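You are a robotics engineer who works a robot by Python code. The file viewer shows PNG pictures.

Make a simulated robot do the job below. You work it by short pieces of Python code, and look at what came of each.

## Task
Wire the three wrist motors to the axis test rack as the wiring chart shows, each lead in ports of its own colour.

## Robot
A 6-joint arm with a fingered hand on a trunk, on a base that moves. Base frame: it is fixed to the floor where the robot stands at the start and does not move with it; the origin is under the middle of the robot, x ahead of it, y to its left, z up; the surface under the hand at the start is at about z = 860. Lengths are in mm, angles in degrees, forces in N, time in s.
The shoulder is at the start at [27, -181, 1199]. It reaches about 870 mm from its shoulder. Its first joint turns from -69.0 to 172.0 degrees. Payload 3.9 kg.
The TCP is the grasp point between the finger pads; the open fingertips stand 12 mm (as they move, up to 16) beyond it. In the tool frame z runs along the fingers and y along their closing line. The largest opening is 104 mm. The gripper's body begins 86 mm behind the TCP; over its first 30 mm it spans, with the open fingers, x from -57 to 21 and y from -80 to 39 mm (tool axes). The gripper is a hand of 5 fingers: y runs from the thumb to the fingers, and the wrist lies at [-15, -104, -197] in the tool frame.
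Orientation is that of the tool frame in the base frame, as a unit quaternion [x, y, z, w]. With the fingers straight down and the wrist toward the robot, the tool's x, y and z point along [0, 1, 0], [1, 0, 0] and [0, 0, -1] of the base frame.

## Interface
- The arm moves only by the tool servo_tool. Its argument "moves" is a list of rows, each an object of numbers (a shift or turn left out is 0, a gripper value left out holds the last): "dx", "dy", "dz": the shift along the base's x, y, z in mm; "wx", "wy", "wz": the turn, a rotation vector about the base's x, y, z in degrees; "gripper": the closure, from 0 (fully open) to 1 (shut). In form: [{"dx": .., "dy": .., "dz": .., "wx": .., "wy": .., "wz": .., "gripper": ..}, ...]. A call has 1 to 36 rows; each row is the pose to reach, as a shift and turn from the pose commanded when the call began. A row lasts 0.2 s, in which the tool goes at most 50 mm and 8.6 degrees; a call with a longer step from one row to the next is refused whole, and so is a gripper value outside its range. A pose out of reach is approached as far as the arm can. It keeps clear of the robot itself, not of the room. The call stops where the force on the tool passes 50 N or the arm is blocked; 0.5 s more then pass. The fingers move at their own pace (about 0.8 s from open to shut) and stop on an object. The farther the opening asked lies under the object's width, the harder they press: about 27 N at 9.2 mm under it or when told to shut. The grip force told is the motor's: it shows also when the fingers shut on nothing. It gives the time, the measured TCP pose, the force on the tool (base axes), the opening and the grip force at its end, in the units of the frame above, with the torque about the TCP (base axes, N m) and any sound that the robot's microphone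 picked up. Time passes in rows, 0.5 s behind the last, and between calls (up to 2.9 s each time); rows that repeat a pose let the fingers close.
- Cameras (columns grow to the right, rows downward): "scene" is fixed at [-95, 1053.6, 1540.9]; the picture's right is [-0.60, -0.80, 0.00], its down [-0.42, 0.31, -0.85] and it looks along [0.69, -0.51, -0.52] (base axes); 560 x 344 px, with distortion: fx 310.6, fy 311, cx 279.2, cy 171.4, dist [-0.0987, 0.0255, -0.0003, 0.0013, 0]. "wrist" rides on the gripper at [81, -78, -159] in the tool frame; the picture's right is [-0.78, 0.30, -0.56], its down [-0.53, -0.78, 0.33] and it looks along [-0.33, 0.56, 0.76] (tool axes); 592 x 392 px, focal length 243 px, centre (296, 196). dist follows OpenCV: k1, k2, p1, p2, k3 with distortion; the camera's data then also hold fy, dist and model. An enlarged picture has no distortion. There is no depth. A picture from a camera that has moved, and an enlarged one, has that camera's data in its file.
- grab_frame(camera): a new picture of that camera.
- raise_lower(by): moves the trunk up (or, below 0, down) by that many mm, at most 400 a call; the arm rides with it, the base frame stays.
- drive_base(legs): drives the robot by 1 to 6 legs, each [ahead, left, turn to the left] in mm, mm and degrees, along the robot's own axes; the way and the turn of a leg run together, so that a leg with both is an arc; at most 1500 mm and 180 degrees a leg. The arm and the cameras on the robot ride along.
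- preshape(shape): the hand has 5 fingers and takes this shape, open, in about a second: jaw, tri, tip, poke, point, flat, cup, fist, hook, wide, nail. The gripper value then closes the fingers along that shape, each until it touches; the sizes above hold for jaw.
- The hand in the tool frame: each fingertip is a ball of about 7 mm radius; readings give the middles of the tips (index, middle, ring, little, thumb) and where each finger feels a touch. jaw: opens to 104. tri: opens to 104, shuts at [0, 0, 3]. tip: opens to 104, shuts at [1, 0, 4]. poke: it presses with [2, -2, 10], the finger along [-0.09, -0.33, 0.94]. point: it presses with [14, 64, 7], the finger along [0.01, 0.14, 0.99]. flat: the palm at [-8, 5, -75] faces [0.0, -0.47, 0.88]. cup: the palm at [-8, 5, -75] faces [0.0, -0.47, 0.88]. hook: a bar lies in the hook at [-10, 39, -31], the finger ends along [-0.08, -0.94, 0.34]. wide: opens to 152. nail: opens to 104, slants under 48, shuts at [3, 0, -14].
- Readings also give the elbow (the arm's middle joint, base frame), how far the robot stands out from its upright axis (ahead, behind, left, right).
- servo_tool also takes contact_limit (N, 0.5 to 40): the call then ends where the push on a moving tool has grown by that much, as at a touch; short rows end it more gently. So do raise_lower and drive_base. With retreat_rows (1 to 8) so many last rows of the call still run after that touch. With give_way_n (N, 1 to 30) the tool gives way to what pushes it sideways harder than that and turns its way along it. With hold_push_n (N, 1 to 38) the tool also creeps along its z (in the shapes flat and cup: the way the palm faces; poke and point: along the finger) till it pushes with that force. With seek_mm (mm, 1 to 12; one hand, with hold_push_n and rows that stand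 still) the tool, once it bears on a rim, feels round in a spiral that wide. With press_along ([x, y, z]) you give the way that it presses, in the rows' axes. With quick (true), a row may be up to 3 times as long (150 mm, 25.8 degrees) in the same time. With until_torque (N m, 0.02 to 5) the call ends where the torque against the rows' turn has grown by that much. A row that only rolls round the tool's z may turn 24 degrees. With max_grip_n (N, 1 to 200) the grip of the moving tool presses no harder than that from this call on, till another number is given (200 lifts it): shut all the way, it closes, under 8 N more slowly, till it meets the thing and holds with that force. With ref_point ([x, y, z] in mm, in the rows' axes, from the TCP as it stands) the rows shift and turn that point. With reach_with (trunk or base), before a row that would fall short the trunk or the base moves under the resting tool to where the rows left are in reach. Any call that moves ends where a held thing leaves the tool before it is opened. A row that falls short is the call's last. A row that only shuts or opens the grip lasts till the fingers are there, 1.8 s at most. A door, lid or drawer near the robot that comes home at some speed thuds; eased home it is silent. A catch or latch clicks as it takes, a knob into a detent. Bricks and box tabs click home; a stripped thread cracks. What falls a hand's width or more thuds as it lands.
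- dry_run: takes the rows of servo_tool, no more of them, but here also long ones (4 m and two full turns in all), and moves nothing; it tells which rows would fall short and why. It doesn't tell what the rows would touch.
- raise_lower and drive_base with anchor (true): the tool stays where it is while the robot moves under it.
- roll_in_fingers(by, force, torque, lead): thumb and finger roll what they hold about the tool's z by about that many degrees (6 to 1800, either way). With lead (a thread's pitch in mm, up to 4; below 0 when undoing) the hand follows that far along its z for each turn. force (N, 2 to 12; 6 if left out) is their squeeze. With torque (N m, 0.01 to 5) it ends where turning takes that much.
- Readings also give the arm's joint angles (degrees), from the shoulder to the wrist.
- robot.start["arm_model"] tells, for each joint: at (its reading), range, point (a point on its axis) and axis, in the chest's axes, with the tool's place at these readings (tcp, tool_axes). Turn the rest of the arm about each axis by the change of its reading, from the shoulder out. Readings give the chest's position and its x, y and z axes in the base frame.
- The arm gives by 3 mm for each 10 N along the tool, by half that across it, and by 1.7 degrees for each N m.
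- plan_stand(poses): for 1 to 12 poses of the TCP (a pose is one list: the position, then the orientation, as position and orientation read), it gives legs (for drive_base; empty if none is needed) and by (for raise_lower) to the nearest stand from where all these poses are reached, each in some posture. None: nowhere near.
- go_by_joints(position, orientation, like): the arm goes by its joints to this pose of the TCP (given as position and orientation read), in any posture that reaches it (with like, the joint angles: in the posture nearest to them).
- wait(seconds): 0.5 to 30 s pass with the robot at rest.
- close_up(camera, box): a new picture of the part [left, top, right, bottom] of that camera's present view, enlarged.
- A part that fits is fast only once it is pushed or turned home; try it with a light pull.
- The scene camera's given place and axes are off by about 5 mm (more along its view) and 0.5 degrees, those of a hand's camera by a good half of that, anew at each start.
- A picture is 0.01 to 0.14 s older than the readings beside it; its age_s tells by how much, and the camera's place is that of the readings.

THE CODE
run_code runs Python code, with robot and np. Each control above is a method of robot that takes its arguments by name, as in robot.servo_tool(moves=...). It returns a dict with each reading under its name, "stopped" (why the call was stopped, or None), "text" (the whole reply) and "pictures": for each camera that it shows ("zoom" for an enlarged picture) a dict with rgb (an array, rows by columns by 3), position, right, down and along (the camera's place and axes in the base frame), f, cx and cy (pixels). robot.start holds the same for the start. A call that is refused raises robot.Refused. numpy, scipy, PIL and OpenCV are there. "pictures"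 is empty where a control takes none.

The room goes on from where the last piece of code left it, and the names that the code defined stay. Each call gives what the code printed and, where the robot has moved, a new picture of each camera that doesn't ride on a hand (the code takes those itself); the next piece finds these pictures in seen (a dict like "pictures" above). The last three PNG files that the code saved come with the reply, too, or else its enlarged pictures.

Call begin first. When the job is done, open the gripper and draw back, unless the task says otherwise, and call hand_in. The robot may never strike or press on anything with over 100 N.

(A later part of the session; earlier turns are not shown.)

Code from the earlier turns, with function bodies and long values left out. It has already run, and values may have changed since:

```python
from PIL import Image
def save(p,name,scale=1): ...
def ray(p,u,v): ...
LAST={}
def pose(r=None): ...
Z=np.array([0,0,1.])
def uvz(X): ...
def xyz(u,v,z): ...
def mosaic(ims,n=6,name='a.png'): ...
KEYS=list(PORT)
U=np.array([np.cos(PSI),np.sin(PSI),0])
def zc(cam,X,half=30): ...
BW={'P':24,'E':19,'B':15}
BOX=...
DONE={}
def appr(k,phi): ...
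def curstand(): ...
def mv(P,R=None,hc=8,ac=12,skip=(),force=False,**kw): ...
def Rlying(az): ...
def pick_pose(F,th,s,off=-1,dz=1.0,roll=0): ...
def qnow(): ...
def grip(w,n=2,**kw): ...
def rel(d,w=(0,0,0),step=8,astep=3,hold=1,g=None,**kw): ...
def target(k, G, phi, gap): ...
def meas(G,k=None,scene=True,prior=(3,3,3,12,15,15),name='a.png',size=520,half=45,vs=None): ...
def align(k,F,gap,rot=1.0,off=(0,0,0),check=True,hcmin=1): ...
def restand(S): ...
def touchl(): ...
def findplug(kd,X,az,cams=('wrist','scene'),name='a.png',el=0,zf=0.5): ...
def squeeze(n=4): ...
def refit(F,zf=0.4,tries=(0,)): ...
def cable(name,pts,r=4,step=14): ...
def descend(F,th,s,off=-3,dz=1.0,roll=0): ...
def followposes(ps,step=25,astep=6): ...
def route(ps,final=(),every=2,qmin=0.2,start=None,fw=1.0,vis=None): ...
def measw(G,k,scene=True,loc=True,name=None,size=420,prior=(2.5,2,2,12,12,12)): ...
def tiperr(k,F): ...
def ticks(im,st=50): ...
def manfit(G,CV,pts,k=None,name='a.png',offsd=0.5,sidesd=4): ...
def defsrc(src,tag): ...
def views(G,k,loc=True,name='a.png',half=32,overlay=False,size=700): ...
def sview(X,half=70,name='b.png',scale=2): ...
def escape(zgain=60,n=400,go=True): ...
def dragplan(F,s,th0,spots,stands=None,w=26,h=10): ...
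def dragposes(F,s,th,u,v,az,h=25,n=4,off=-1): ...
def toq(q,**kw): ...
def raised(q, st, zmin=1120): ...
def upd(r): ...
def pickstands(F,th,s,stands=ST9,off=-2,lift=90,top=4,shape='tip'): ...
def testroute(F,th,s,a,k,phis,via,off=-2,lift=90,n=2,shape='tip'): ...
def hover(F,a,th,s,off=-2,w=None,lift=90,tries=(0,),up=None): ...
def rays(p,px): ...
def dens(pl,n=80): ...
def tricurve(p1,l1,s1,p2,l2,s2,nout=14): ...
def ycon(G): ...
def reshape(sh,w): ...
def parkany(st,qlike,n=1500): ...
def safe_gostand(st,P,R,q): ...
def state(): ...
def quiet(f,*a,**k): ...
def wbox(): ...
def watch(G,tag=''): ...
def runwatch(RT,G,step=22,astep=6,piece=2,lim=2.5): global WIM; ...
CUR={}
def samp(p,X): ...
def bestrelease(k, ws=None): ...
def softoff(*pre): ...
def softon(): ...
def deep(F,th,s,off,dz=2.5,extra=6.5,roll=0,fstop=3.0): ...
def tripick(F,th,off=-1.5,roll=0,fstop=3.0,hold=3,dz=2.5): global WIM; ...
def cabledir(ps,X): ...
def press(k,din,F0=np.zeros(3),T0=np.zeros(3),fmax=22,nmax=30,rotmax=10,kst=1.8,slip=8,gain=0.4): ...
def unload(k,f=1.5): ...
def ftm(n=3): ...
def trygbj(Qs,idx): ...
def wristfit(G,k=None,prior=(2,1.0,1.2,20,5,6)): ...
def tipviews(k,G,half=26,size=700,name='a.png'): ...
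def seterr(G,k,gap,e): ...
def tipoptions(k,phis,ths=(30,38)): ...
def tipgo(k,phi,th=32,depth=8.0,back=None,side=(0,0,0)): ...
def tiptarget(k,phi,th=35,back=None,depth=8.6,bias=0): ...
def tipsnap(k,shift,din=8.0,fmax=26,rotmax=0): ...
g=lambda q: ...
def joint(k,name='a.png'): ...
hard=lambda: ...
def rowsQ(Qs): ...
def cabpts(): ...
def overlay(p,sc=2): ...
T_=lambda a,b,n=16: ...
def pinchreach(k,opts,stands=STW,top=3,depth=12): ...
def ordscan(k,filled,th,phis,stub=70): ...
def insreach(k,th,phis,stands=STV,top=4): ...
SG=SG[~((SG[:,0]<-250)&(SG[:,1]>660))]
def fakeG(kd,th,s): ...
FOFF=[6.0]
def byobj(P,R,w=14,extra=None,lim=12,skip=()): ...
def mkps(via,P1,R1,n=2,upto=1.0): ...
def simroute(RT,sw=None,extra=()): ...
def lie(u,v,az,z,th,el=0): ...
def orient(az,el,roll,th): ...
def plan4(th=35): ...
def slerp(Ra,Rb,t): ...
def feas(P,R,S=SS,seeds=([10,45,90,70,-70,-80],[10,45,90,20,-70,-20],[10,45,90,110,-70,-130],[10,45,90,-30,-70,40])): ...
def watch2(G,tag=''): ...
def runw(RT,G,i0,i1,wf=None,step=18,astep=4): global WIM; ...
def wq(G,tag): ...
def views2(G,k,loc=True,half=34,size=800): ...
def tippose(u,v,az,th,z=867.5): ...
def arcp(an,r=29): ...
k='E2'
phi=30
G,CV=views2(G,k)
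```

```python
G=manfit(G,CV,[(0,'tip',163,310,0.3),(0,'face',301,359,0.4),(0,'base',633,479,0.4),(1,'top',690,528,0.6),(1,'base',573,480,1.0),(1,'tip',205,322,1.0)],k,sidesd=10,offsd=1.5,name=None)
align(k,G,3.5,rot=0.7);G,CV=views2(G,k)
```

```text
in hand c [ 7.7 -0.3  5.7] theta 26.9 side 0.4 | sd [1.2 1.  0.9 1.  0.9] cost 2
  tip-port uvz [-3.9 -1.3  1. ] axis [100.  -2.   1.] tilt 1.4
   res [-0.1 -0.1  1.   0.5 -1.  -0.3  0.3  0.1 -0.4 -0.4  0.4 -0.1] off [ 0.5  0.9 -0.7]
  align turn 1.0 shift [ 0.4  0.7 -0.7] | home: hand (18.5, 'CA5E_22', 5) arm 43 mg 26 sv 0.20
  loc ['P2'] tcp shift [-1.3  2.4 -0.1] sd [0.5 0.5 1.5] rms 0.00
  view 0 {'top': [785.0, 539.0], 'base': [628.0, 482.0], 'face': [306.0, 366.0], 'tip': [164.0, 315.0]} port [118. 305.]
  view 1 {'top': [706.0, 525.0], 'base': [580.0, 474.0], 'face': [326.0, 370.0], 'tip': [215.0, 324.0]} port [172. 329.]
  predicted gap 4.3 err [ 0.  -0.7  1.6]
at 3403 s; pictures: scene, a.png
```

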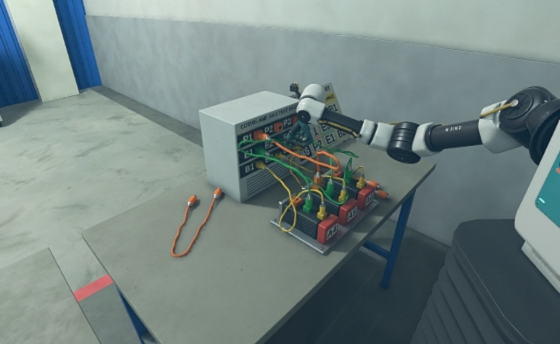

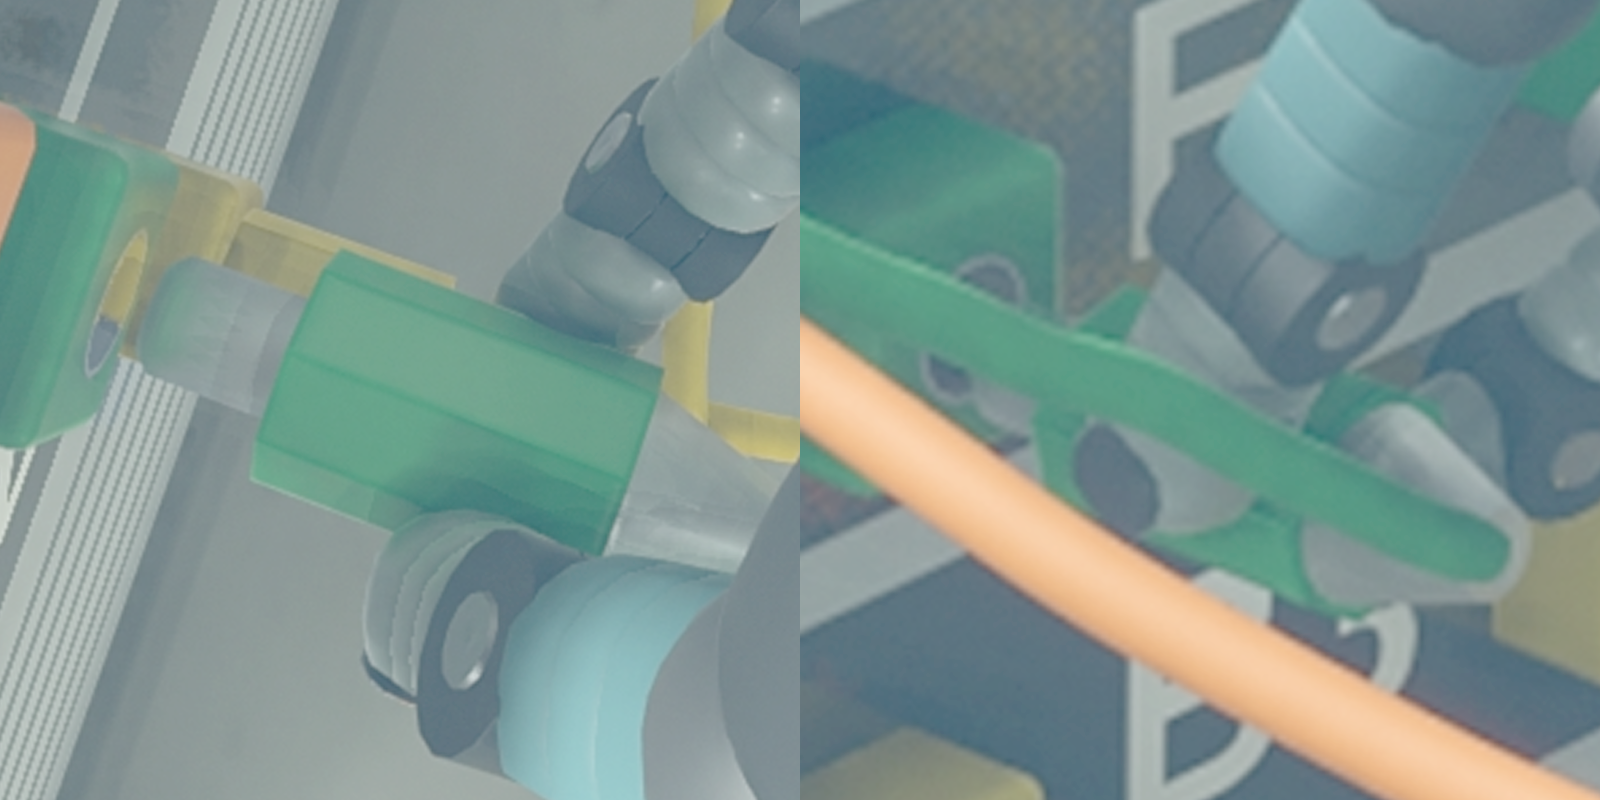

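```python
G=manfit(G,CV,[(0,'tip',166,315,0.3),(0,'face',303,365,0.4),(0,'base',632,483,0.4),(1,'top',686,552,0.6),(1,'base',567,503,1.0),(1,'tip',203,358,0.8)],k,sidesd=10,offsd=1.5,name=None)
de,F0,T0=enter(k,G);print(de,touchl())
G_,CV=views2(G,k,loc=False)
```

```text
in hand c [7.1 0.3 7. ] theta 27.3 side 0.8 | sd [1.2 1.  0.8 0.9 0.9] cost 2
  tip-port uvz [-3.7  0.4 -1.2] axis [100.  -1.  -0.] tilt 0.4
   res [ 0.1 -0.   1.   0.3 -1.3 -0.1  0.6 -0.  -0.2 -0.1 -0.2 -0.3] off [ 0.5  1.  -0.9]
  base [-0.1  0.2 -0.1]
  -1.0 in -1.3 Fax  0.4 Fy  0.3 Fa -0.3 gf 12 w 12.0 x [ 1.2 -7.4 -0.2] 
   0.5 in  0.2 Fax  0.4 Fy  0.1 Fa -0.1 gf 12 w 12.0 x [ 1.2 -7.4 -0.2] 
   2.0 in  1.8 Fax  0.3 Fy -0.0 Fa  0.0 gf 12 w 12.0 x [ 1.2 -7.4 -0.2] 
   3.5 in  2.8 Fax  1.2 Fy  0.7 Fa -0.3 gf 12 w 12.1 x [ 1.2 -7.4  1. ] 
   5.0 in  3.2 Fax  2.8 Fy  0.8 Fa -0.1 gf 27 w 11.1 x [ 1.2 -7.4  0. ] 
   5.9 in  3.8 Fax  3.3 Fy  0.5 Fa -0.2 gf 27 w 11.1 x [ 0.2 -7.4  0. ] 
   6.8 in  5.1 Fax  2.8 Fy  0.2 Fa -0.6 gf 26 w 11.3 x [ 1.  -7.4  0. ] 
   7.7 in  5.6 Fax  3.3 Fy  0.8 Fa -0.3 gf 27 w 11.3 x [ 0.6 -7.4  0. ] 
   8.6 in  6.1 Fax  4.0 Fy  0.6 Fa -0.4 gf 27 w 11.3 x [ 0.6 -7.4  0. ] 
   9.5 in  6.4 Fax  4.9 Fy  0.6 Fa -0.2 gf 27 w 11.2 x [ 0.6 -7.4  0. ] 
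  10.4 in  5.9 Fax  7.3 Fy -0.1 Fa -0.6 gf 27 w 11.2 x [ 0.6 -7.4  0. ] 
5.8572070332475725 ['touch: [[0.1, 11.7, 4.2], -, -, -, [0.4, -9.2, 3.3]]']
  view 0 {'top': [785.0, 540.0], 'base': [628.0, 483.0], 'face': [306.0, 366.0], 'tip': [164.0, 314.0]} port [267. 380.]
  view 1 {'top': [703.0, 519.0], 'base': [579.0, 470.0], 'face': [327.0, 371.0], 'tip': [216.0, 328.0]} port [284. 379.]
  predicted gap -10.1 err [-0.  -2.5  0.7]
at 3414 s; pictures: scene, a.png
```

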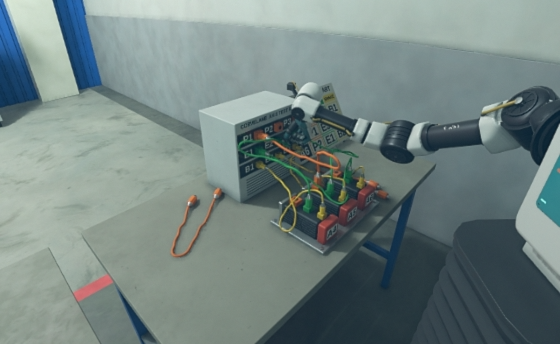

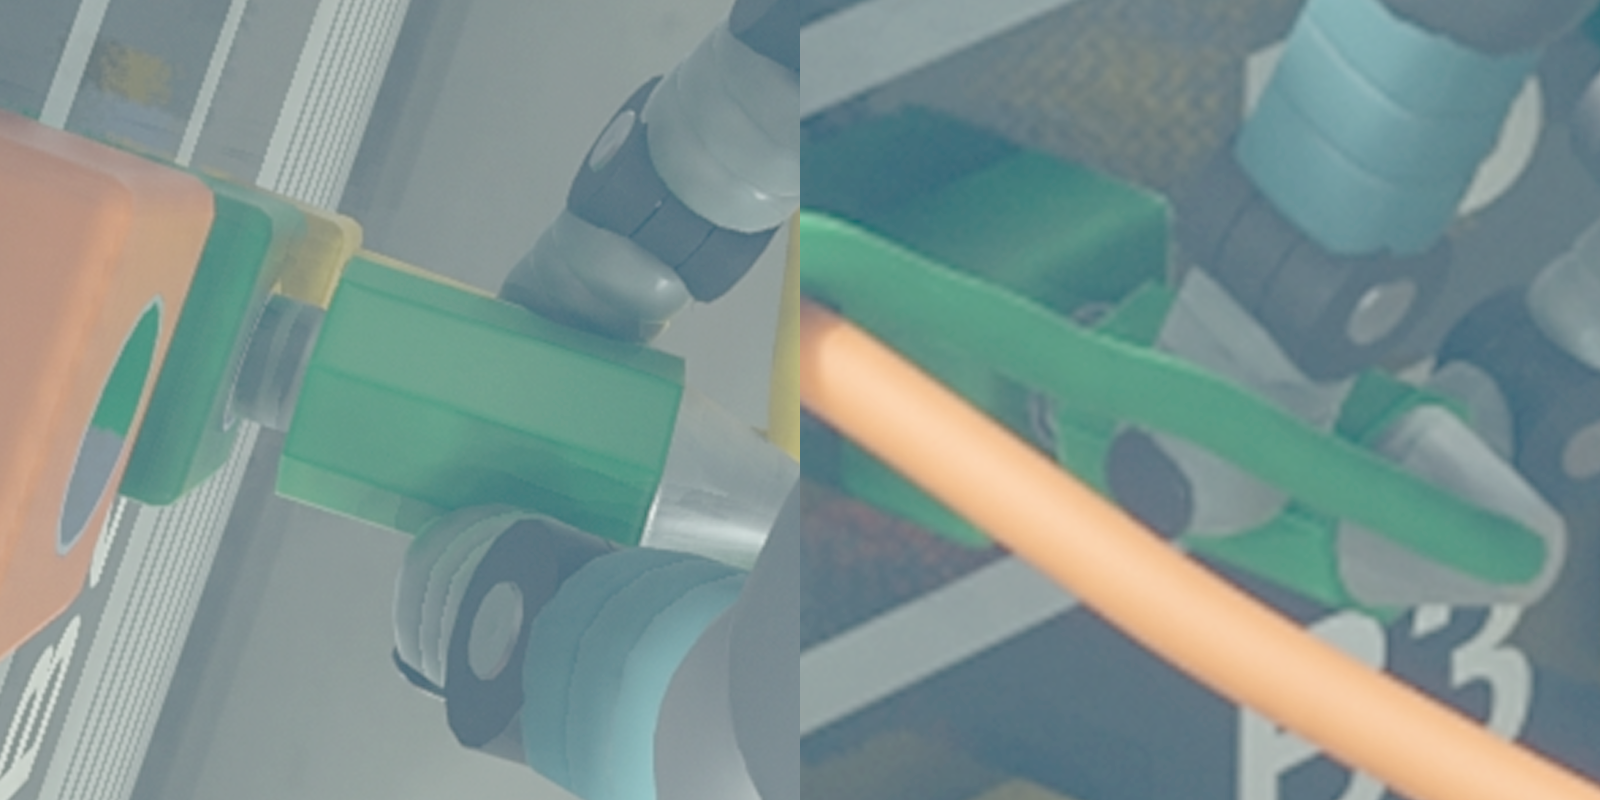

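```python
snap=press3(k,F0,T0,fmax=21,nhi=4,nmax=26,gain=0.45,ymax=9);print(snap,touchl())
G_,CV=views2(G,k,loc=False)
```

```text
1.2 (-4.2) Fax  7.5 Fy -0.5 Fa -0.1 | Fe y -0.3 a  0.1 | y -0.5 gf 27 w 11.2 x [0.6 1.1] 
   2.4 (-4.5) Fax  9.6 Fy -0.5 Fa -0.1 | Fe y -0.6 a  0.7 | y -0.5 gf 27 w 11.2 x [0.6 1.1] 
   3.6 (-3.8) Fax 10.3 Fy -0.5 Fa -0.1 | Fe y -1.5 a  0.4 | y -0.8 gf 27 w 11.2 x [ 0.6 -0.1] 
   4.8 (-3.3) Fax 11.3 Fy  0.0 Fa -0.2 | Fe y -2.7 a  0.5 | y -1.4 gf 27 w 11.2 x [ 0.6 -0.1] 
   5.3 (-3.9) Fax 12.8 Fy  0.3 Fa -0.2 | Fe y -1.8 a  0.9 | y -2.5 gf 27 w 11.3 x [ 0.6 -0.1] 
   6.5 (-0.9) Fax 10.3 Fy  0.5 Fa -0.1 | Fe y -0.3 a  0.3 | y -3.2 gf 27 w 11.4 x [0.6 1.6] ['heard: snap']
   7.7 ( 0.1) Fax 10.7 Fy  0.1 Fa -0.1 | Fe y -0.4 a  0.9 | y -3.2 gf 27 w 11.0 x [0.6 1. ] 
   8.9 ( 0.5) Fax 11.8 Fy  0.3 Fa -0.6 | Fe y -0.4 a  1.0 | y -3.2 gf 27 w 11.0 x [0.6 1. ] 
   9.3 ( 0.0) Fax 13.0 Fy  1.1 Fa -0.8 | Fe y  0.8 a -1.3 | y -3.2 gf 27 w 11.0 x [0.6 1. ] 
   9.7 ( 0.0) Fax 13.5 Fy  1.3 Fa -0.9 | Fe y  1.2 a -0.5 | y -2.8 gf 27 w 11.0 x [0.6 1. ] 
  10.1 ( 0.1) Fax 14.0 Fy -0.4 Fa -0.4 | Fe y -1.0 a  0.3 | y -2.3 gf 27 w 11.0 x [ 0.6 -0.8] 
True ['touch: [[0.2, 10.0, 3.7], -, -, -, [-0.1, -9.0, 2.9]]']
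  view 0 {'top': [785.0, 540.0], 'base': [628.0, 483.0], 'face': [306.0, 366.0], 'tip': [164.0, 314.0]} port [326. 382.]
  view 1 {'top': [703.0, 517.0], 'base': [579.0, 469.0], 'face': [327.0, 372.0], 'tip': [217.0, 329.0]} port [339. 383.]
  predicted gap -15.1 err [ 0.  -0.8 -0.1]
at 3435 s; pictures: scene, a.png
```

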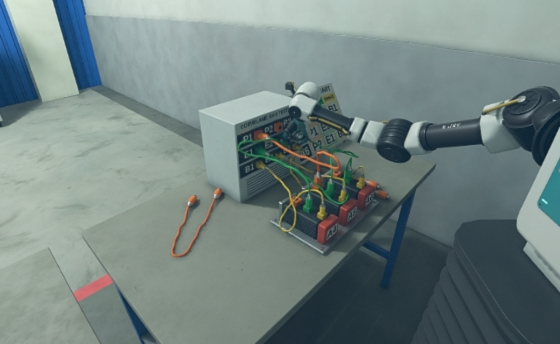

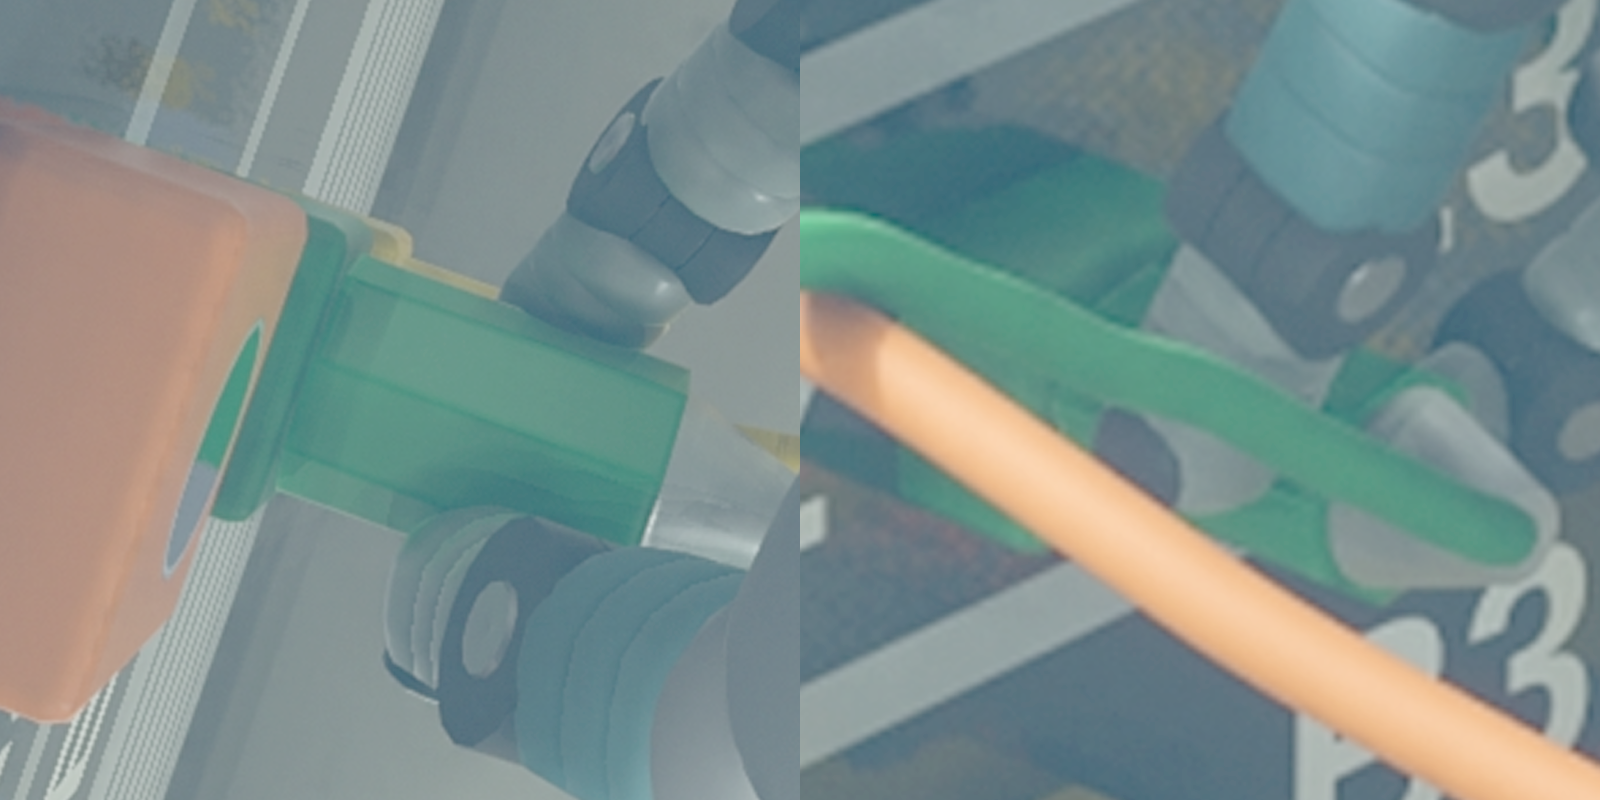

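```python
ok=letgo(k,F0,T0);print(ok,state())
G_,CV=views2(G,k,loc=False,size=500)
a_=appr(k,phi)
r=rel(-a_*30-U*4,step=5,hold=2,contact_limit=3);print(r['stopped'],uvz(LAST['force']),touchl())
r=rel(-a_*45-U*25,step=8,hold=2,contact_limit=3);print(r['stopped'],uvz(LAST['force']),touchl(),uvz(pose()[0]),qnow())
p=robot.close_up(camera='scene',box=[210,100,390,235])['pictures']['zoom'];save(p,'b.png',2);print(sorted(DONE))
```

```text
unloaded [-0.1  0.2 -0.2] gf 26.8 w 11.1 I [ 1.1 12.3  4.5] M [ -7.4  -1.8 -60.2] T [  2.1 -15.    2.7]
  pull: cmd 3.0 moved [-0.6 -0.2  0.2] F [ 5.1 -0.9  0.9]
  pull held True
  re-pressed [-8.8 -1.2 -1.1]
  unloaded [-0.8 -0.7 -0.7] gf 12.2 w 12.2 I [ 1.2 13.5  3.6] M [ -8.8  -1.7 -60.1] T [  1.3 -15.2   3.4]
  open [-0.2  0.4  0.4] []
True gf 0.1 w 25.7 I [ 0.  20.   3.4] M [ -9.2  -2.3 -47. ] T [ -0.3 -21.4   3.2]
  view 0 {'top': [490.0, 338.0], 'base': [392.0, 302.0], 'face': [192.0, 229.0], 'tip': [103.0, 196.0]} port [191. 246.]
  view 1 {'top': [439.0, 324.0], 'base': [362.0, 294.0], 'face': [204.0, 232.0], 'tip': [136.0, 205.0]} port [196. 243.]
  predicted gap -13.6 err [-0.  -2.4  0.5]
None [-0.2 -0.2  0.8] []
None [-0.4  0.8  0.2] [] [ 756.8  236.6 1115. ] [ 25.8  61.3  76.9  37.6 -94.2 131. ]
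['A4B', 'A4E', 'A5B', 'A5E', 'A5P', 'A6B', 'A6E', 'B1', 'B2', 'B3', 'E1', 'E2', 'E3', 'P1']
at 3459 s; pictures: scene, a.png, b.png
```

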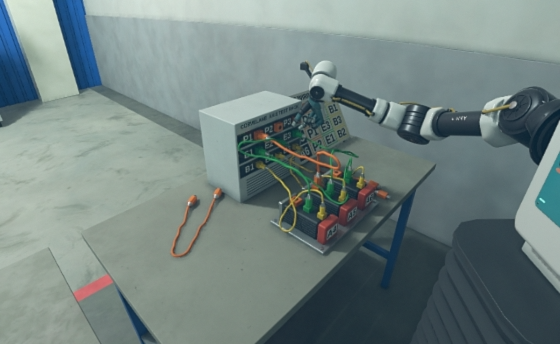

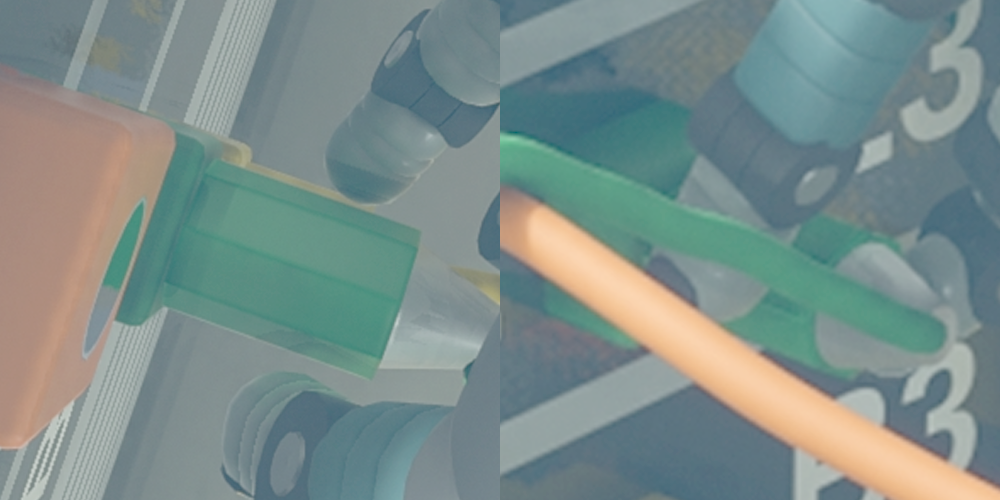

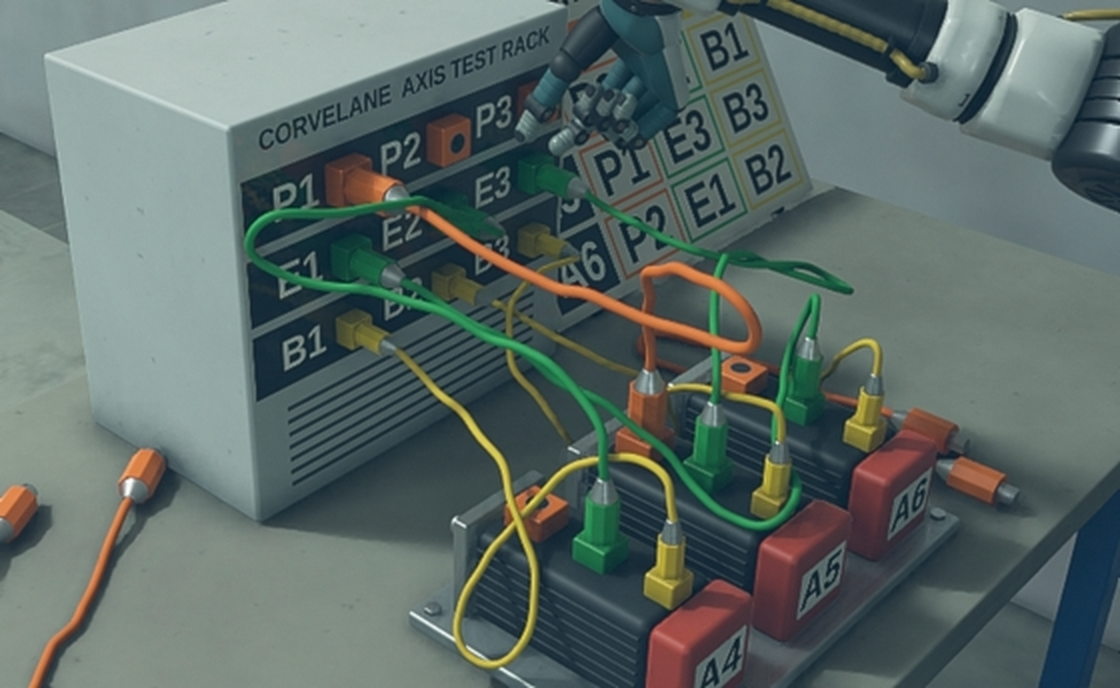

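```python
softon();cable('A4E',[(556,417,1000),(560,416,1030),(590,418,1050),(650,430,1062),(720,455,1065),(765,470,1075),(770,440,1098),(752,378,1106),(758,330,1085),(765,277,1046)],r=6)
cable('E2',[(752,378,1106),(758,330,1085),(765,277,1046)],r=4)
print({k_:np.round(b).tolist() for k_,b in BOX.items() if k_[0] not in 'CL' and k_ not in KEYS})
pw=robot.grab_frame(camera='wrist')['pictures']['wrist'];Image.fromarray(overlay(pw)).save('a.png');print(uvz(pw['position']))
```

```text
{'table': [[398, -342, 820], [1086, 950, 860]], 'table2': [[398, 1050, 820], [1086, 2000, 860]], 'rack': [[821, 133, 860], [1022, 470, 1167]], 'plate': [[451, 131, 860], [669, 472, 868]], 'chart': [[845, -260, 860], [960, 133, 1150]], 'chart2': [[825, -260, 860], [960, 133, 900]], 'm4': [[460.0, 382.0, 860.0], [636.0, 452.0, 941.0]], 'f4': [[628.0, 378.0, 860.0], [640.0, 456.0, 946.0]], 's4': [[640.0, 411.0, 895.0], [667.0, 423.0, 910.0]], 'm5': [[460.0, 267.0, 860.0], [636.0, 337.0, 941.0]], 'f5': [[628.0, 263.0, 860.0], [640.0, 341.0, 946.0]], 's5': [[640.0, 296.0, 895.0], [667.0, 308.0, 910.0]], 'm6': [[460.0, 152.0, 860.0], [636.0, 222.0, 941.0]], 'f6': [[628.0, 148.0, 860.0], [640.0, 226.0, 946.0]], 's6': [[640.0, 181.0, 895.0], [667.0, 193.0, 910.0]], 'wall': [[-2000, -1500, 0], [3000, -870, 2500]]}
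[ 755.2  215.1 1307.9]
at 3459 s; pictures: a.png
```

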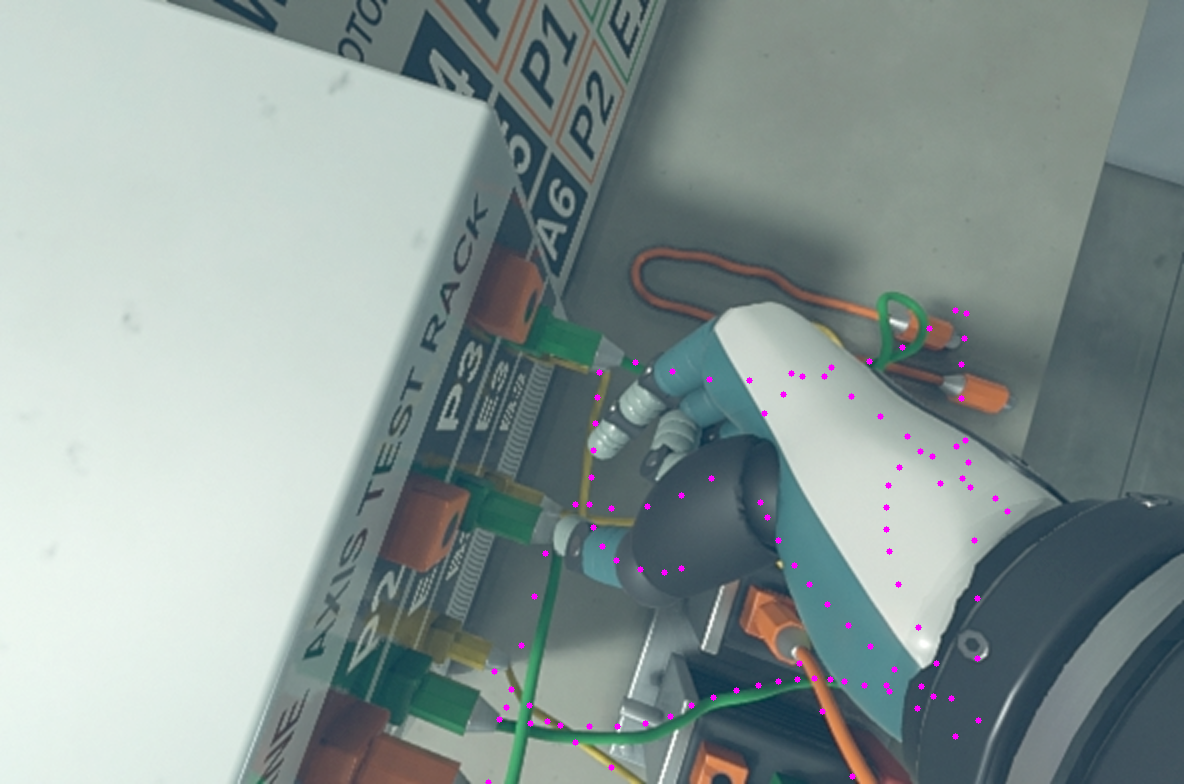

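```python
def runroute(RT,step=30,astep=7):
    sw=dict(RT['sw'])
    for i in range(len(RT['ps'])+1):
        if i in sw:
            quiet(restand,sw[i]);e=np.array(curstand())-sw[i]
            if np.hypot(e[0],e[1])>30 or abs(e[2])>5 or LAST['stopped']: raise RuntimeError('stand not reached %s'%np.round(curstand()))
        if i<len(RT['ps']): followposes(RT['ps'][i:i+1],step=step,astep=astep)
P0,R0_=pose();R1=orient(20,0,-10,35)
ps=[(xyz(700,220,1170),R0_),(xyz(600,200,1190),slerp(R0_,R1,0.5)),(xyz(510,170,1190),R1)]
RT=route(ps,every=1,vis=1);simroute(RT);runroute(RT)
pw1=robot.grab_frame(camera='wrist')['pictures']['wrist'];print(uvz(pw1['position']))
pz1=zc('wrist',xyz(620,170,980),150);Image.fromarray(overlay(pz1)).save('a.png')
```

```text
route 1.22 path 0.54 final 1.19 [(0, [-40.0, 575.0, 30.0, 1340.0]), (1, [-40.0, 650.0, 15.0, 1340.0]), (2, [-40.0, 650.0, 0.0, 1340.0])] [ 26.  37. 107.   4. -85.  79.]
sw0 arm (72.7, 'CA5P_8', 8) sv 0.15 mg 21 self 175 [ 56.  45.  45.  16. -86. 102.]
 p0 arm (72.7, 'CA5P_8', 8) sv 0.15 mg 15 self 175 [  39.   58.   73.   35. -100.  114.]
sw1 arm (103.1, 'CA5P_8', 8) sv 0.11 mg 11 self 161 [ 74.  34.  33.   6. -86.  90.]
 p1 arm (103.8, 'CA5P_8', 9) sv 0.11 mg 11 self 161 [ 30.  54.  93.  24. -95. 100.]
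sw2 arm (119.6, 'CA5P_8', 9) sv 0.22 mg 18 self 105 [ 53.  21.  75.  -2. -93.  79.]
 p2 arm (119.6, 'CA5P_8', 9) sv 0.28 mg 22 self 76 [ 26.  37. 107.   4. -85.  79.]
follow: hand 41 arm 76 self 174 sv 0.14 mg 15
follow: hand 85 arm 106 self 161 sv 0.11 mg 12
follow: hand 89 arm 121 self 74 sv 0.29 mg 22
[ 447.9  261.9 1350.4]
at 3478 s; pictures: scene, a.png
```

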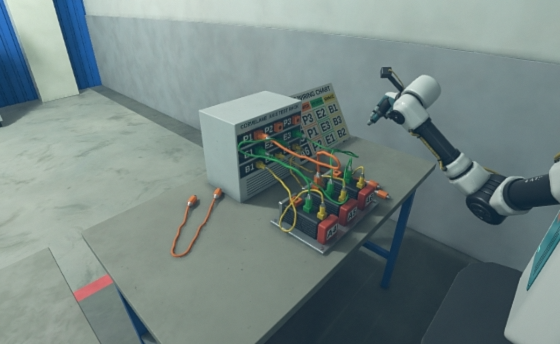

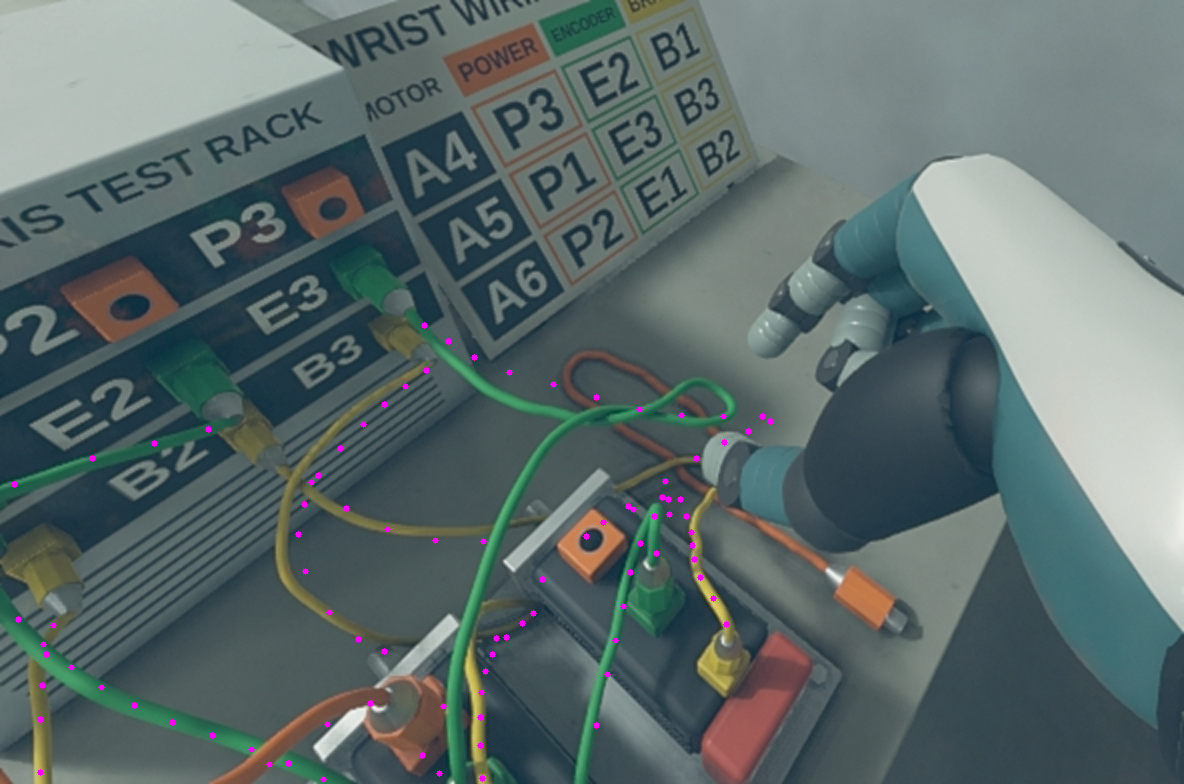

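```python
pz2=zc('scene',xyz(620,170,1010),42);Image.fromarray(overlay(pz2)).save('a.png')
print([np.round((np.array(BOX[k_][0])+BOX[k_][1])/2).astype(int).tolist() for k_ in BOX if k_.startswith('CA5E_')])
print([np.round((np.array(BOX[k_][0])+BOX[k_][1])/2).astype(int).tolist() for k_ in BOX if k_.startswith('CA6B_')])
```

```text
[[556, 301, 1013], [556, 298, 1040], [556, 296, 1067], [558, 282, 1078], [563, 258, 1075], [568, 232, 1072], [570, 208, 1064], [570, 182, 1051], [570, 158, 1039], [570, 132, 1026], [568, 110, 1015], [565, 90, 1005], [562, 70, 995], [568, 70, 994], [585, 90, 1002], [602, 110, 1011], [621, 126, 1018], [644, 139, 1024], [666, 151, 1031], [689, 164, 1037], [710, 171, 1041], [731, 174, 1042], [752, 176, 1043]]
[[635, 160, 900], [625, 140, 900], [615, 120, 900], [601, 116, 909], [584, 129, 926], [568, 141, 946], [557, 152, 964], [547, 162, 980], [535, 171, 994], [520, 178, 1004], [508, 182, 1000]]
at 3478 s; pictures: a.png
```

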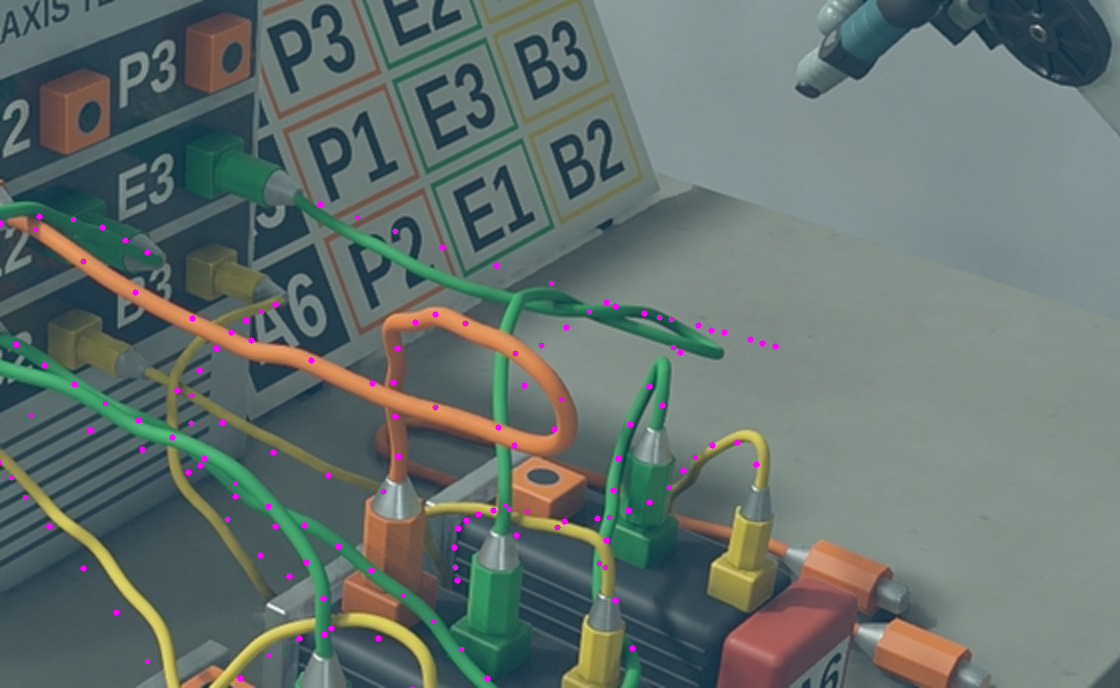

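```python
l1=[(457,784),(462,660),(490,560),(525,485),(560,435),(600,413),(640,416),(690,421),(722,416),(730,400),(705,380),(680,388),(660,404),(620,414),(570,414),(520,406),(470,375),(415,315)]
l2=[(503,470),(503,350),(512,305),(545,291),(575,305),(620,325),(670,343),(715,353),(720,345),(680,325),(630,311),(560,307),(500,298),(440,277),(370,238),(300,200)]
pts=tricurve(pz1,l1,2,pz2,l2,2,nout=16);print(pts.astype(int).tolist())
def tri2(a,b):
    o1,d1=ray(pz1,a[0]/2,a[1]/2);o2,d2=ray(pz2,b[0]/2,b[1]/2);A_=np.c_[d1,-d2];t=np.linalg.lstsq(A_,o2-o1,rcond=None)[0];return uvz((o1+d1*t[0]+o2+d2*t[1])/2).round(),round(np.linalg.norm(o1+d1*t[0]-o2-d2*t[1]),1)
print(tri2((728,405),(722,350)),tri2((590,540),(544,477)),tri2((654,508),(662,361)),tri2((600,413),(560,298)),tri2((415,315),(300,200)))
```

```text
miss 1.4 len 592
[[552, 298, 1026], [577, 276, 1034], [596, 249, 1043], [614, 219, 1044], [629, 187, 1039], [634, 153, 1028], [621, 124, 1009], [599, 97, 993], [592, 78, 991], [620, 76, 990], [620, 111, 1007], [637, 140, 1015], [662, 164, 1023], [693, 176, 1031], [729, 177, 1038], [766, 174, 1041]]
(array([592.,  71., 984.]), np.float64(6.7)) (array([610., 185., 955.]), np.float64(2.6)) (array([ 569.,  167., 1023.]), np.float64(2.9)) (array([ 635.,  144., 1022.]), np.float64(0.3)) (array([ 765.,  174., 1041.]), np.float64(0.3))
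at 3478 s; pictures: none, as the robot has not moved
```

```python
cable('A5E',[(556,301,1000),(556,298,1026)]+pts[1:].tolist(),r=4)
k='A6P';FOFF[0]=7
for th in (20,38):
  for phi in (-30,-15,0,15,30,45,60,75,90,105):
    P_,R_=target(k,fakeG('P',th,1),phi,-13);b,bq=feas(P_,R_,S=SG[(SG[:,1]<=575)&(SG[:,3]!=1270)],seeds=([10,45,90,70,-70,-80],[10,45,90,120,-70,-150]));j=b.argmax()
    print(th,phi,{a_:b_[0] for a_,b_ in byobj(P_,R_,w=19,skip=(k,),lim=10).items()},'%.2f n%d'%(b[j],(b>0.5).sum()),SG[(SG[:,1]<=575)&(SG[:,3]!=1270)][j],bq[j].round())
```

```text
20 -30 {'CA6B': -10.0, 'CE1': -7.3, 'CA5E': -4.9, 'plugA6B': -4.9, 'plugA6E': -11.4} 0.43 n0 [-200.  575.   15. 1340.] [  43.   32.   39.   75.  -22. -133.]
20 -15 {'CA6B': -23.0, 'CE1': -7.9, 'CA5E': 3.5, 'plugA6B': -4.1, 'plugA6E': -1.7} 0.44 n0 [ -40.  425.   30. 1340.] [ -30.   68.   87. -100.  -15.   93.]
20 0 {'CA6B': -16.9, 'CE1': -11.1, 'plugA6B': -0.8, 'plugA6E': -1.9} 0.72 n88 [  80.  575.  -15. 1340.] [  22.   25.   81.   89.  -64. -144.]
20 15 {'CA6B': -20.5, 'CE1': -8.3, 'plugA6B': -2.2, 'plugA6E': -2.2} 1.11 n93 [ -40.  275.   15. 1200.] [  19.   32.  114.   66.  -55. -101.]
20 30 {'CA6B': -9.8, 'CE1': -9.8, 'CA5E': 7.5, 'plugA6B': 6.4, 'plugA6E': -8.3} 0.90 n78 [  80.  575.    0. 1200.] [  27.   59.   78.  127.  -85. -149.]
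20 45 {'CA6B': -10.8, 'CE1': -14.1, 'CA5E': -7.4, 'plugA6E': -16.0} 0.56 n59 [ 125.  425.    0. 1340.] [  17.   36.   81.  109.  -92. -158.]
20 60 {'CA6B': -11.2, 'CE1': -12.8, 'CA5E': -21.3, 'plugA6E': -3.3} 0.46 n0 [ -40.  275.   30. 1200.] [  25.   61.   77.  130.  -85. -151.]
20 75 {'CA6B': -1.3, 'CE1': -10.7, 'CA5E': -20.3, 'plugA6E': 2.8} 0.41 n0 [ 125.  200.   30. 1200.] [  -0.   78.  109.  150.  -66. -160.]
20 90 {'CA6B': 6.6, 'CE1': -2.9, 'CA5E': -15.6, 'plugA6E': 8.7} 0.66 n2 [ 125.  200.   30. 1200.] [  17.   59.  100.  136.  -95. -150.]
20 105 {'CE1': 1.3, 'CA5E': -18.8} -9.00 n0 [ -40.   50.  -30. 1200.] [0. 0. 0. 0. 0. 0.]
38 -30 {'CA6B': -6.7, 'CE1': -11.2, 'CA5E': -10.8, 'plugA6E': -6.0} 0.79 n80 [-110.  575.    0. 1340.] [ 42.  18.  56.  44. -45. -99.]
38 -15 {'CA6B': -4.2, 'CE1': -12.9, 'CA5E': -6.6, 'plugA6E': 4.5} 0.86 n94 [ -40.  575.  -15. 1340.] [  47.    9.   52.   55.  -61. -123.]
38 0 {'CA6B': 2.0, 'CE1': -9.6, 'CA5E': -5.1} 0.84 n103 [-200.  350.   30. 1340.] [  31.   41.   61.   73.  -48. -110.]
38 15 {'CA6B': 5.5, 'CE1': -2.6, 'CA5E': -0.2, 'plugA6E': 2.9} 0.92 n99 [ 125.  425.    0. 1340.] [   2.   38.  111.   83.  -65. -113.]
38 30 {'CA6B': -0.9, 'CE1': -8.5, 'CA5E': 6.2, 'plugA6E': -5.4} 1.11 n94 [ -40.  200.   30. 1340.] [  12.   39.   95.   80.  -60. -111.]
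38 45 {'CA6B': -6.0, 'CE1': -13.3, 'CA5E': -8.6, 'plugA6E': -7.3} 1.02 n67 [ -40.  350.   30. 1340.] [  15.   57.   69.  113.  -79. -145.]
38 60 {'CA6B': -0.9, 'CE1': -12.2, 'CA5E': -13.0, 'plugA6E': -5.5} 0.87 n42 [  20.  275.   30. 1340.] [  13.   52.   81.  110.  -86. -143.]
38 75 {'CA6B': 4.4, 'CE1': -10.4, 'CA5E': -17.1, 'plugA6E': 1.6} 0.89 n12 [ 125.  200.   30. 1340.] [   6.   46.  101.  107.  -88. -138.]
38 90 {'CE1': -5.3, 'CA5E': -14.0, 'plugA6E': 8.4} 0.64 n1 [ 125.  275.   30. 1200.] [  14.   73.  101.  137.  -99. -144.]
38 105 {'CE1': 0.8, 'CA5E': -12.3} -9.00 n0 [ -40.   50.  -30. 1200.] [0. 0. 0. 0. 0. 0.]
at 3478 s; pictures: none, as the robot has not moved
```

```python
SR=SG[(SG[:,1]<=650)&(SG[:,3]!=1270)]
for k in ('P2','P3'):
  for phi in (30,45,60,75,90):
    P_,R_=target(k,fakeG('P',28,1),phi,-13);b,bq=feas(P_,R_,S=SR,seeds=([10,45,90,20,-80,120],[10,45,90,60,-90,160],[10,45,90,100,-90,-160]));j=b.argmax()
    print(k,phi,{a_:b_[0] for a_,b_ in byobj(P_,R_,w=19,skip=(k,),lim=20).items()},'%.2f n%d'%(b[j],(b>0.5).sum()),SR[j],bq[j].round())
```

```text
P2 30 {} 0.97 n27 [  20.  425.   15. 1340.] [ 61.   7.  50. -10. -91. 114.]
P2 45 {} 1.02 n38 [  20.  575.   30. 1340.] [ 36.  54.  68.  45. -89. 120.]
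P2 60 {'CA4E': 18.6} 1.17 n58 [  20.  500.   30. 1340.] [ 34.  53.  73.  58. -86. 129.]
P2 75 {'CA4E': 12.9, 'CE2': 16.2, 'plugE2': 19.9} 1.45 n73 [  20.  425.   30. 1340.] [ 32.  50.  76.  68. -79. 135.]
P2 90 {'CA4E': 6.5, 'CE2': 9.8, 'plugE3': 16.6, 'plugE2': 14.5} 1.58 n81 [ 125.  500.   15. 1340.] [ 25.  48.  85.  86. -76. 131.]
P3 30 {} 1.04 n45 [  80.  500.    0. 1340.] [ 61.   8.  51.  -4. -89.  99.]
P3 45 {} 1.08 n41 [  20.  500.   30. 1340.] [ 36.  56.  65.  47. -88. 117.]
P3 60 {} 1.21 n56 [  20.  425.   30. 1340.] [ 33.  56.  70.  60. -85. 126.]
P3 75 {'plugE3': 19.9} 1.48 n69 [  20.  350.   30. 1340.] [ 31.  53.  74.  71. -78. 133.]
P3 90 {'plugE3': 14.5} 1.56 n78 [ 125.  425.   15. 1340.] [ 25.  51.  81.  90. -76. 128.]
at 3478 s; pictures: none, as the robot has not moved
```

```python
Fa=findplug('P',xyz(520,39,872),180,cams=('scene',),name=None);Fb=findplug('P',xyz(461,77,872),180,cams=('scene',),name=None);mosaic(Fa['ims']+Fb['ims'],name='a.png')
for k_ in [k_ for k_ in BOX if k_.startswith('Lo3a')]: BOX.pop(k_)
SRt=[tuple(s) for s in SG[(SG[:,1]<=500)&(SG[:,3]>=1270)].tolist()]
for th in (-10,5):
    A,P,R=pickstands(Fa,th,1,stands=SRt,off=-6,lift=100,top=3);print(byobj(P,R,w=38,lim=20,skip=('table',)))
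out=dragslant(Fa,0,38,[(520,-50,130),(540,-50,100)],SRt,off=-6)
```

```text
plug [519.4  40.7 872.3] (174.5, 0.4) off [0. 0. 0.] cost 82
plug [459.9  79.8 872.1] (178.2, 0.8) off [0. 0. 0.] cost 20
th -10 s 1 (26.0, 'Lo3b0', 2) 152
    (125.0, 500.0, 0.0, 1340.0) 1.12 [12.0, 47.0, 73.0, 84.0, -87.0, -101.0]
    (125.0, 500.0, 0.0, 1340.0) 1.12 [12.0, 47.0, 73.0, 84.0, -87.0, -101.0]
    (125.0, 500.0, 0.0, 1270.0) 1.01 [9.0, 58.0, 85.0, 94.0, -85.0, -92.0]
{}
th 5 s 1 (17.9, 'CA5E_16', 42) 115
    (80.0, 425.0, 15.0, 1340.0) 0.99 [8.0, 53.0, 47.0, -89.0, 88.0, 71.0]
    (80.0, 350.0, 15.0, 1340.0) 1.22 [4.0, 49.0, 61.0, -92.0, 84.0, 83.0]
    (80.0, 350.0, 15.0, 1340.0) 1.08 [1.0, 51.0, 87.0, 87.0, -82.0, -73.0]
{'CA5E': (17.9, 'CA5E_16', 42)}
(520, -50, 130) (108.5, 'Lo3b0') 45 [((-40.0, 125.0, 30.0, 1340.0), 1.31, [11, 35, 88, 65, -78, -56], [6, 50, 66, 102, -67, -30]), ((80.0, 200.0, 15.0, 1340.0), 1.12, [4, 36, 81, -108, 79, 101], [3, 44, 55, -79, 76, 126]), ((80.0, 275.0, 15.0, 1340.0), 1.11, [-2, 43, 100, 76, -79, -64], [4, 52, 66, 105, -78, -42])]
(540, -50, 100) (120.7, 'Lo3b0') 36 [((20.0, 275.0, 15.0, 1340.0), 1.0, [13, 36, 85, 70, -87, -70], [-1, 53, 73, 102, -51, -17]), ((-200.0, 50.0, 42.0, 1270.0), 1.0, [42, 38, 50, 62, -82, -66], [6, 58, 69, 90, -40, 11]), ((20.0, 350.0, 15.0, 1340.0), 0.96, [13, 44, 76, 79, -86, -79], [11, 54, 50, 107, -63, -33])]
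at 3478 s; pictures: a.png
```

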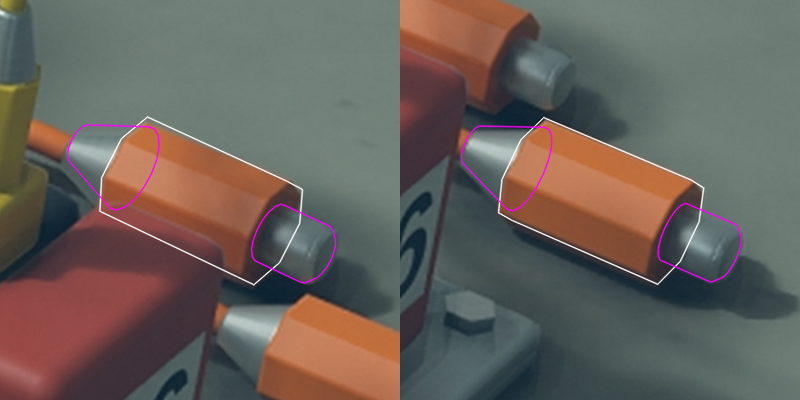

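```python
F=dict(Fa,R=Rlying(178));th0=0;OFF=-6
a=[x for x in out[0][1] if tuple(x['st'])==(80.0,275.0,15.0,1340.0) and x['qs'][1][4]<0][0]
P,R=pick_pose(F,th0,1,off=OFF);grip(BW['P']+14,max_grip_n=200)
travel(a['st'],P+Z*80,R,a['qs'][0])
print(byobj(P,R,w=38,lim=30))
mv(P+Z*(BW['P']+7),R,hc=1,ac=5,skip=('table',));upd(robot.wait(seconds=0.5))
F2=refit(F);pw=robot.grab_frame(camera='wrist')['pictures']['wrist'];mosaic(F2['ims']+[pw['rgb']],name='a.png')
```

```text
stand [  84.3  277.8   14.2 1344.4]
path n 26 bad 0 hand 101 arm 193 self 108 sv 0.19 uvz [ 565.  -52. 1188.] [ 730.   40. 1196.] q [  35.   58.  109.  101. -106.  -37.]
at [  84.  278.   14. 1343.] [  0.5  51.9 109.1  84.8 -82.1 -57.4]
{'table': (5.5, 'table', 0), 'Lo3b0': (26.2, 'Lo3b0', 2), 'CA5E': (17.4, 'CA5E_16', 42)}
refit [518.1  38.4 872.1] (-178.5, 3.3) d [ 1.3  2.4 -0.3 -0.4 -3.4  3.5] cost 31
at 3499 s; pictures: scene, a.png
```

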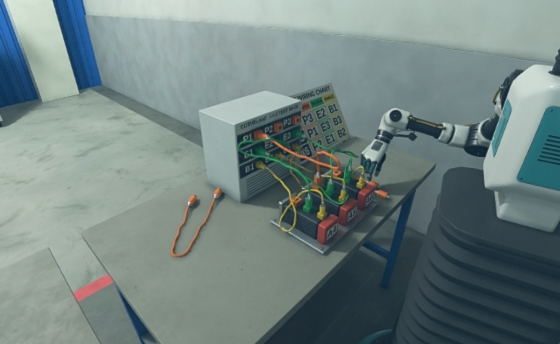

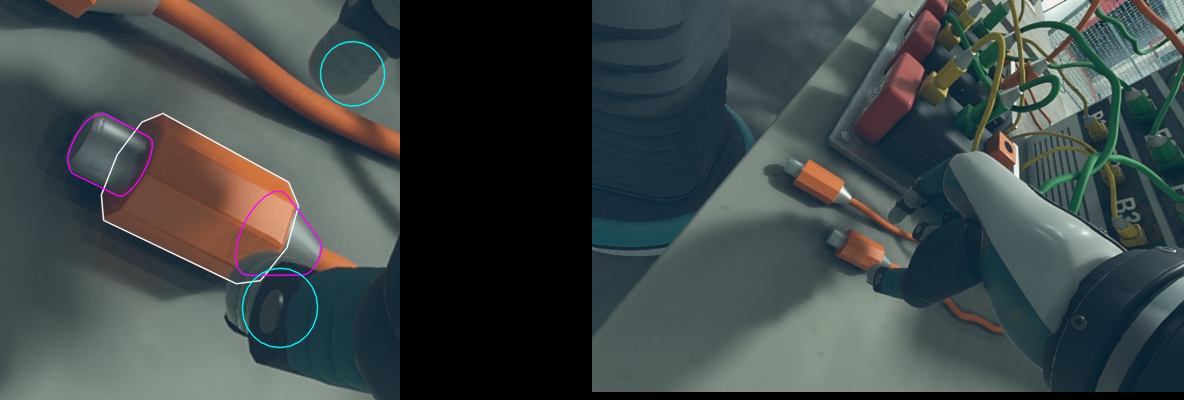

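```python
grip(BW['P']+9,3)
descend(F2,th0,1,off=OFF,dz=-1.0);squeeze();rel([0,0,6],hold=2,step=5)
G=meas(F2,None,scene=False,size=400);WIM=[];G=watch(G,'pick');CUR['G']=G;print(state(),touchl())
```

```text
down: z 874.1 (aim 874.5) left 0.0 F [-0.1 -0.2  0.1] 
  grip w 15.6 gf 27.6 F [0.1, -0.8, -0.6] [1.3, 15.7, 3.9] [0.0, -16.6, 2.4] ['touch: [[1.4, 12.6, 5.0], -, -, -, [0.0, -11.8, 3.6]]']
in hand c [6.9 0.6 2.3] theta -0.7 side -0.6 | sd [0.3 0.4 0.7 2.3 0.6 0.5] cost 25
  pick ct [ 7.8 -0.5  0.3] th -1 side -1 beyond [-3.5 -2. ] gf 27 F [-0.5 -0.  -0.5] cost 23
gf 27.0 w 15.6 I [ 1.3 15.7  3.9] M [ -8.3  -1.9 -57.5] T [  0.  -16.6   2.4] ['touch: [[1.5, 12.8, 4.2], -, -, -, [0.5, -10.8, 2.9]]']
at 3509 s; pictures: scene, a.png
```

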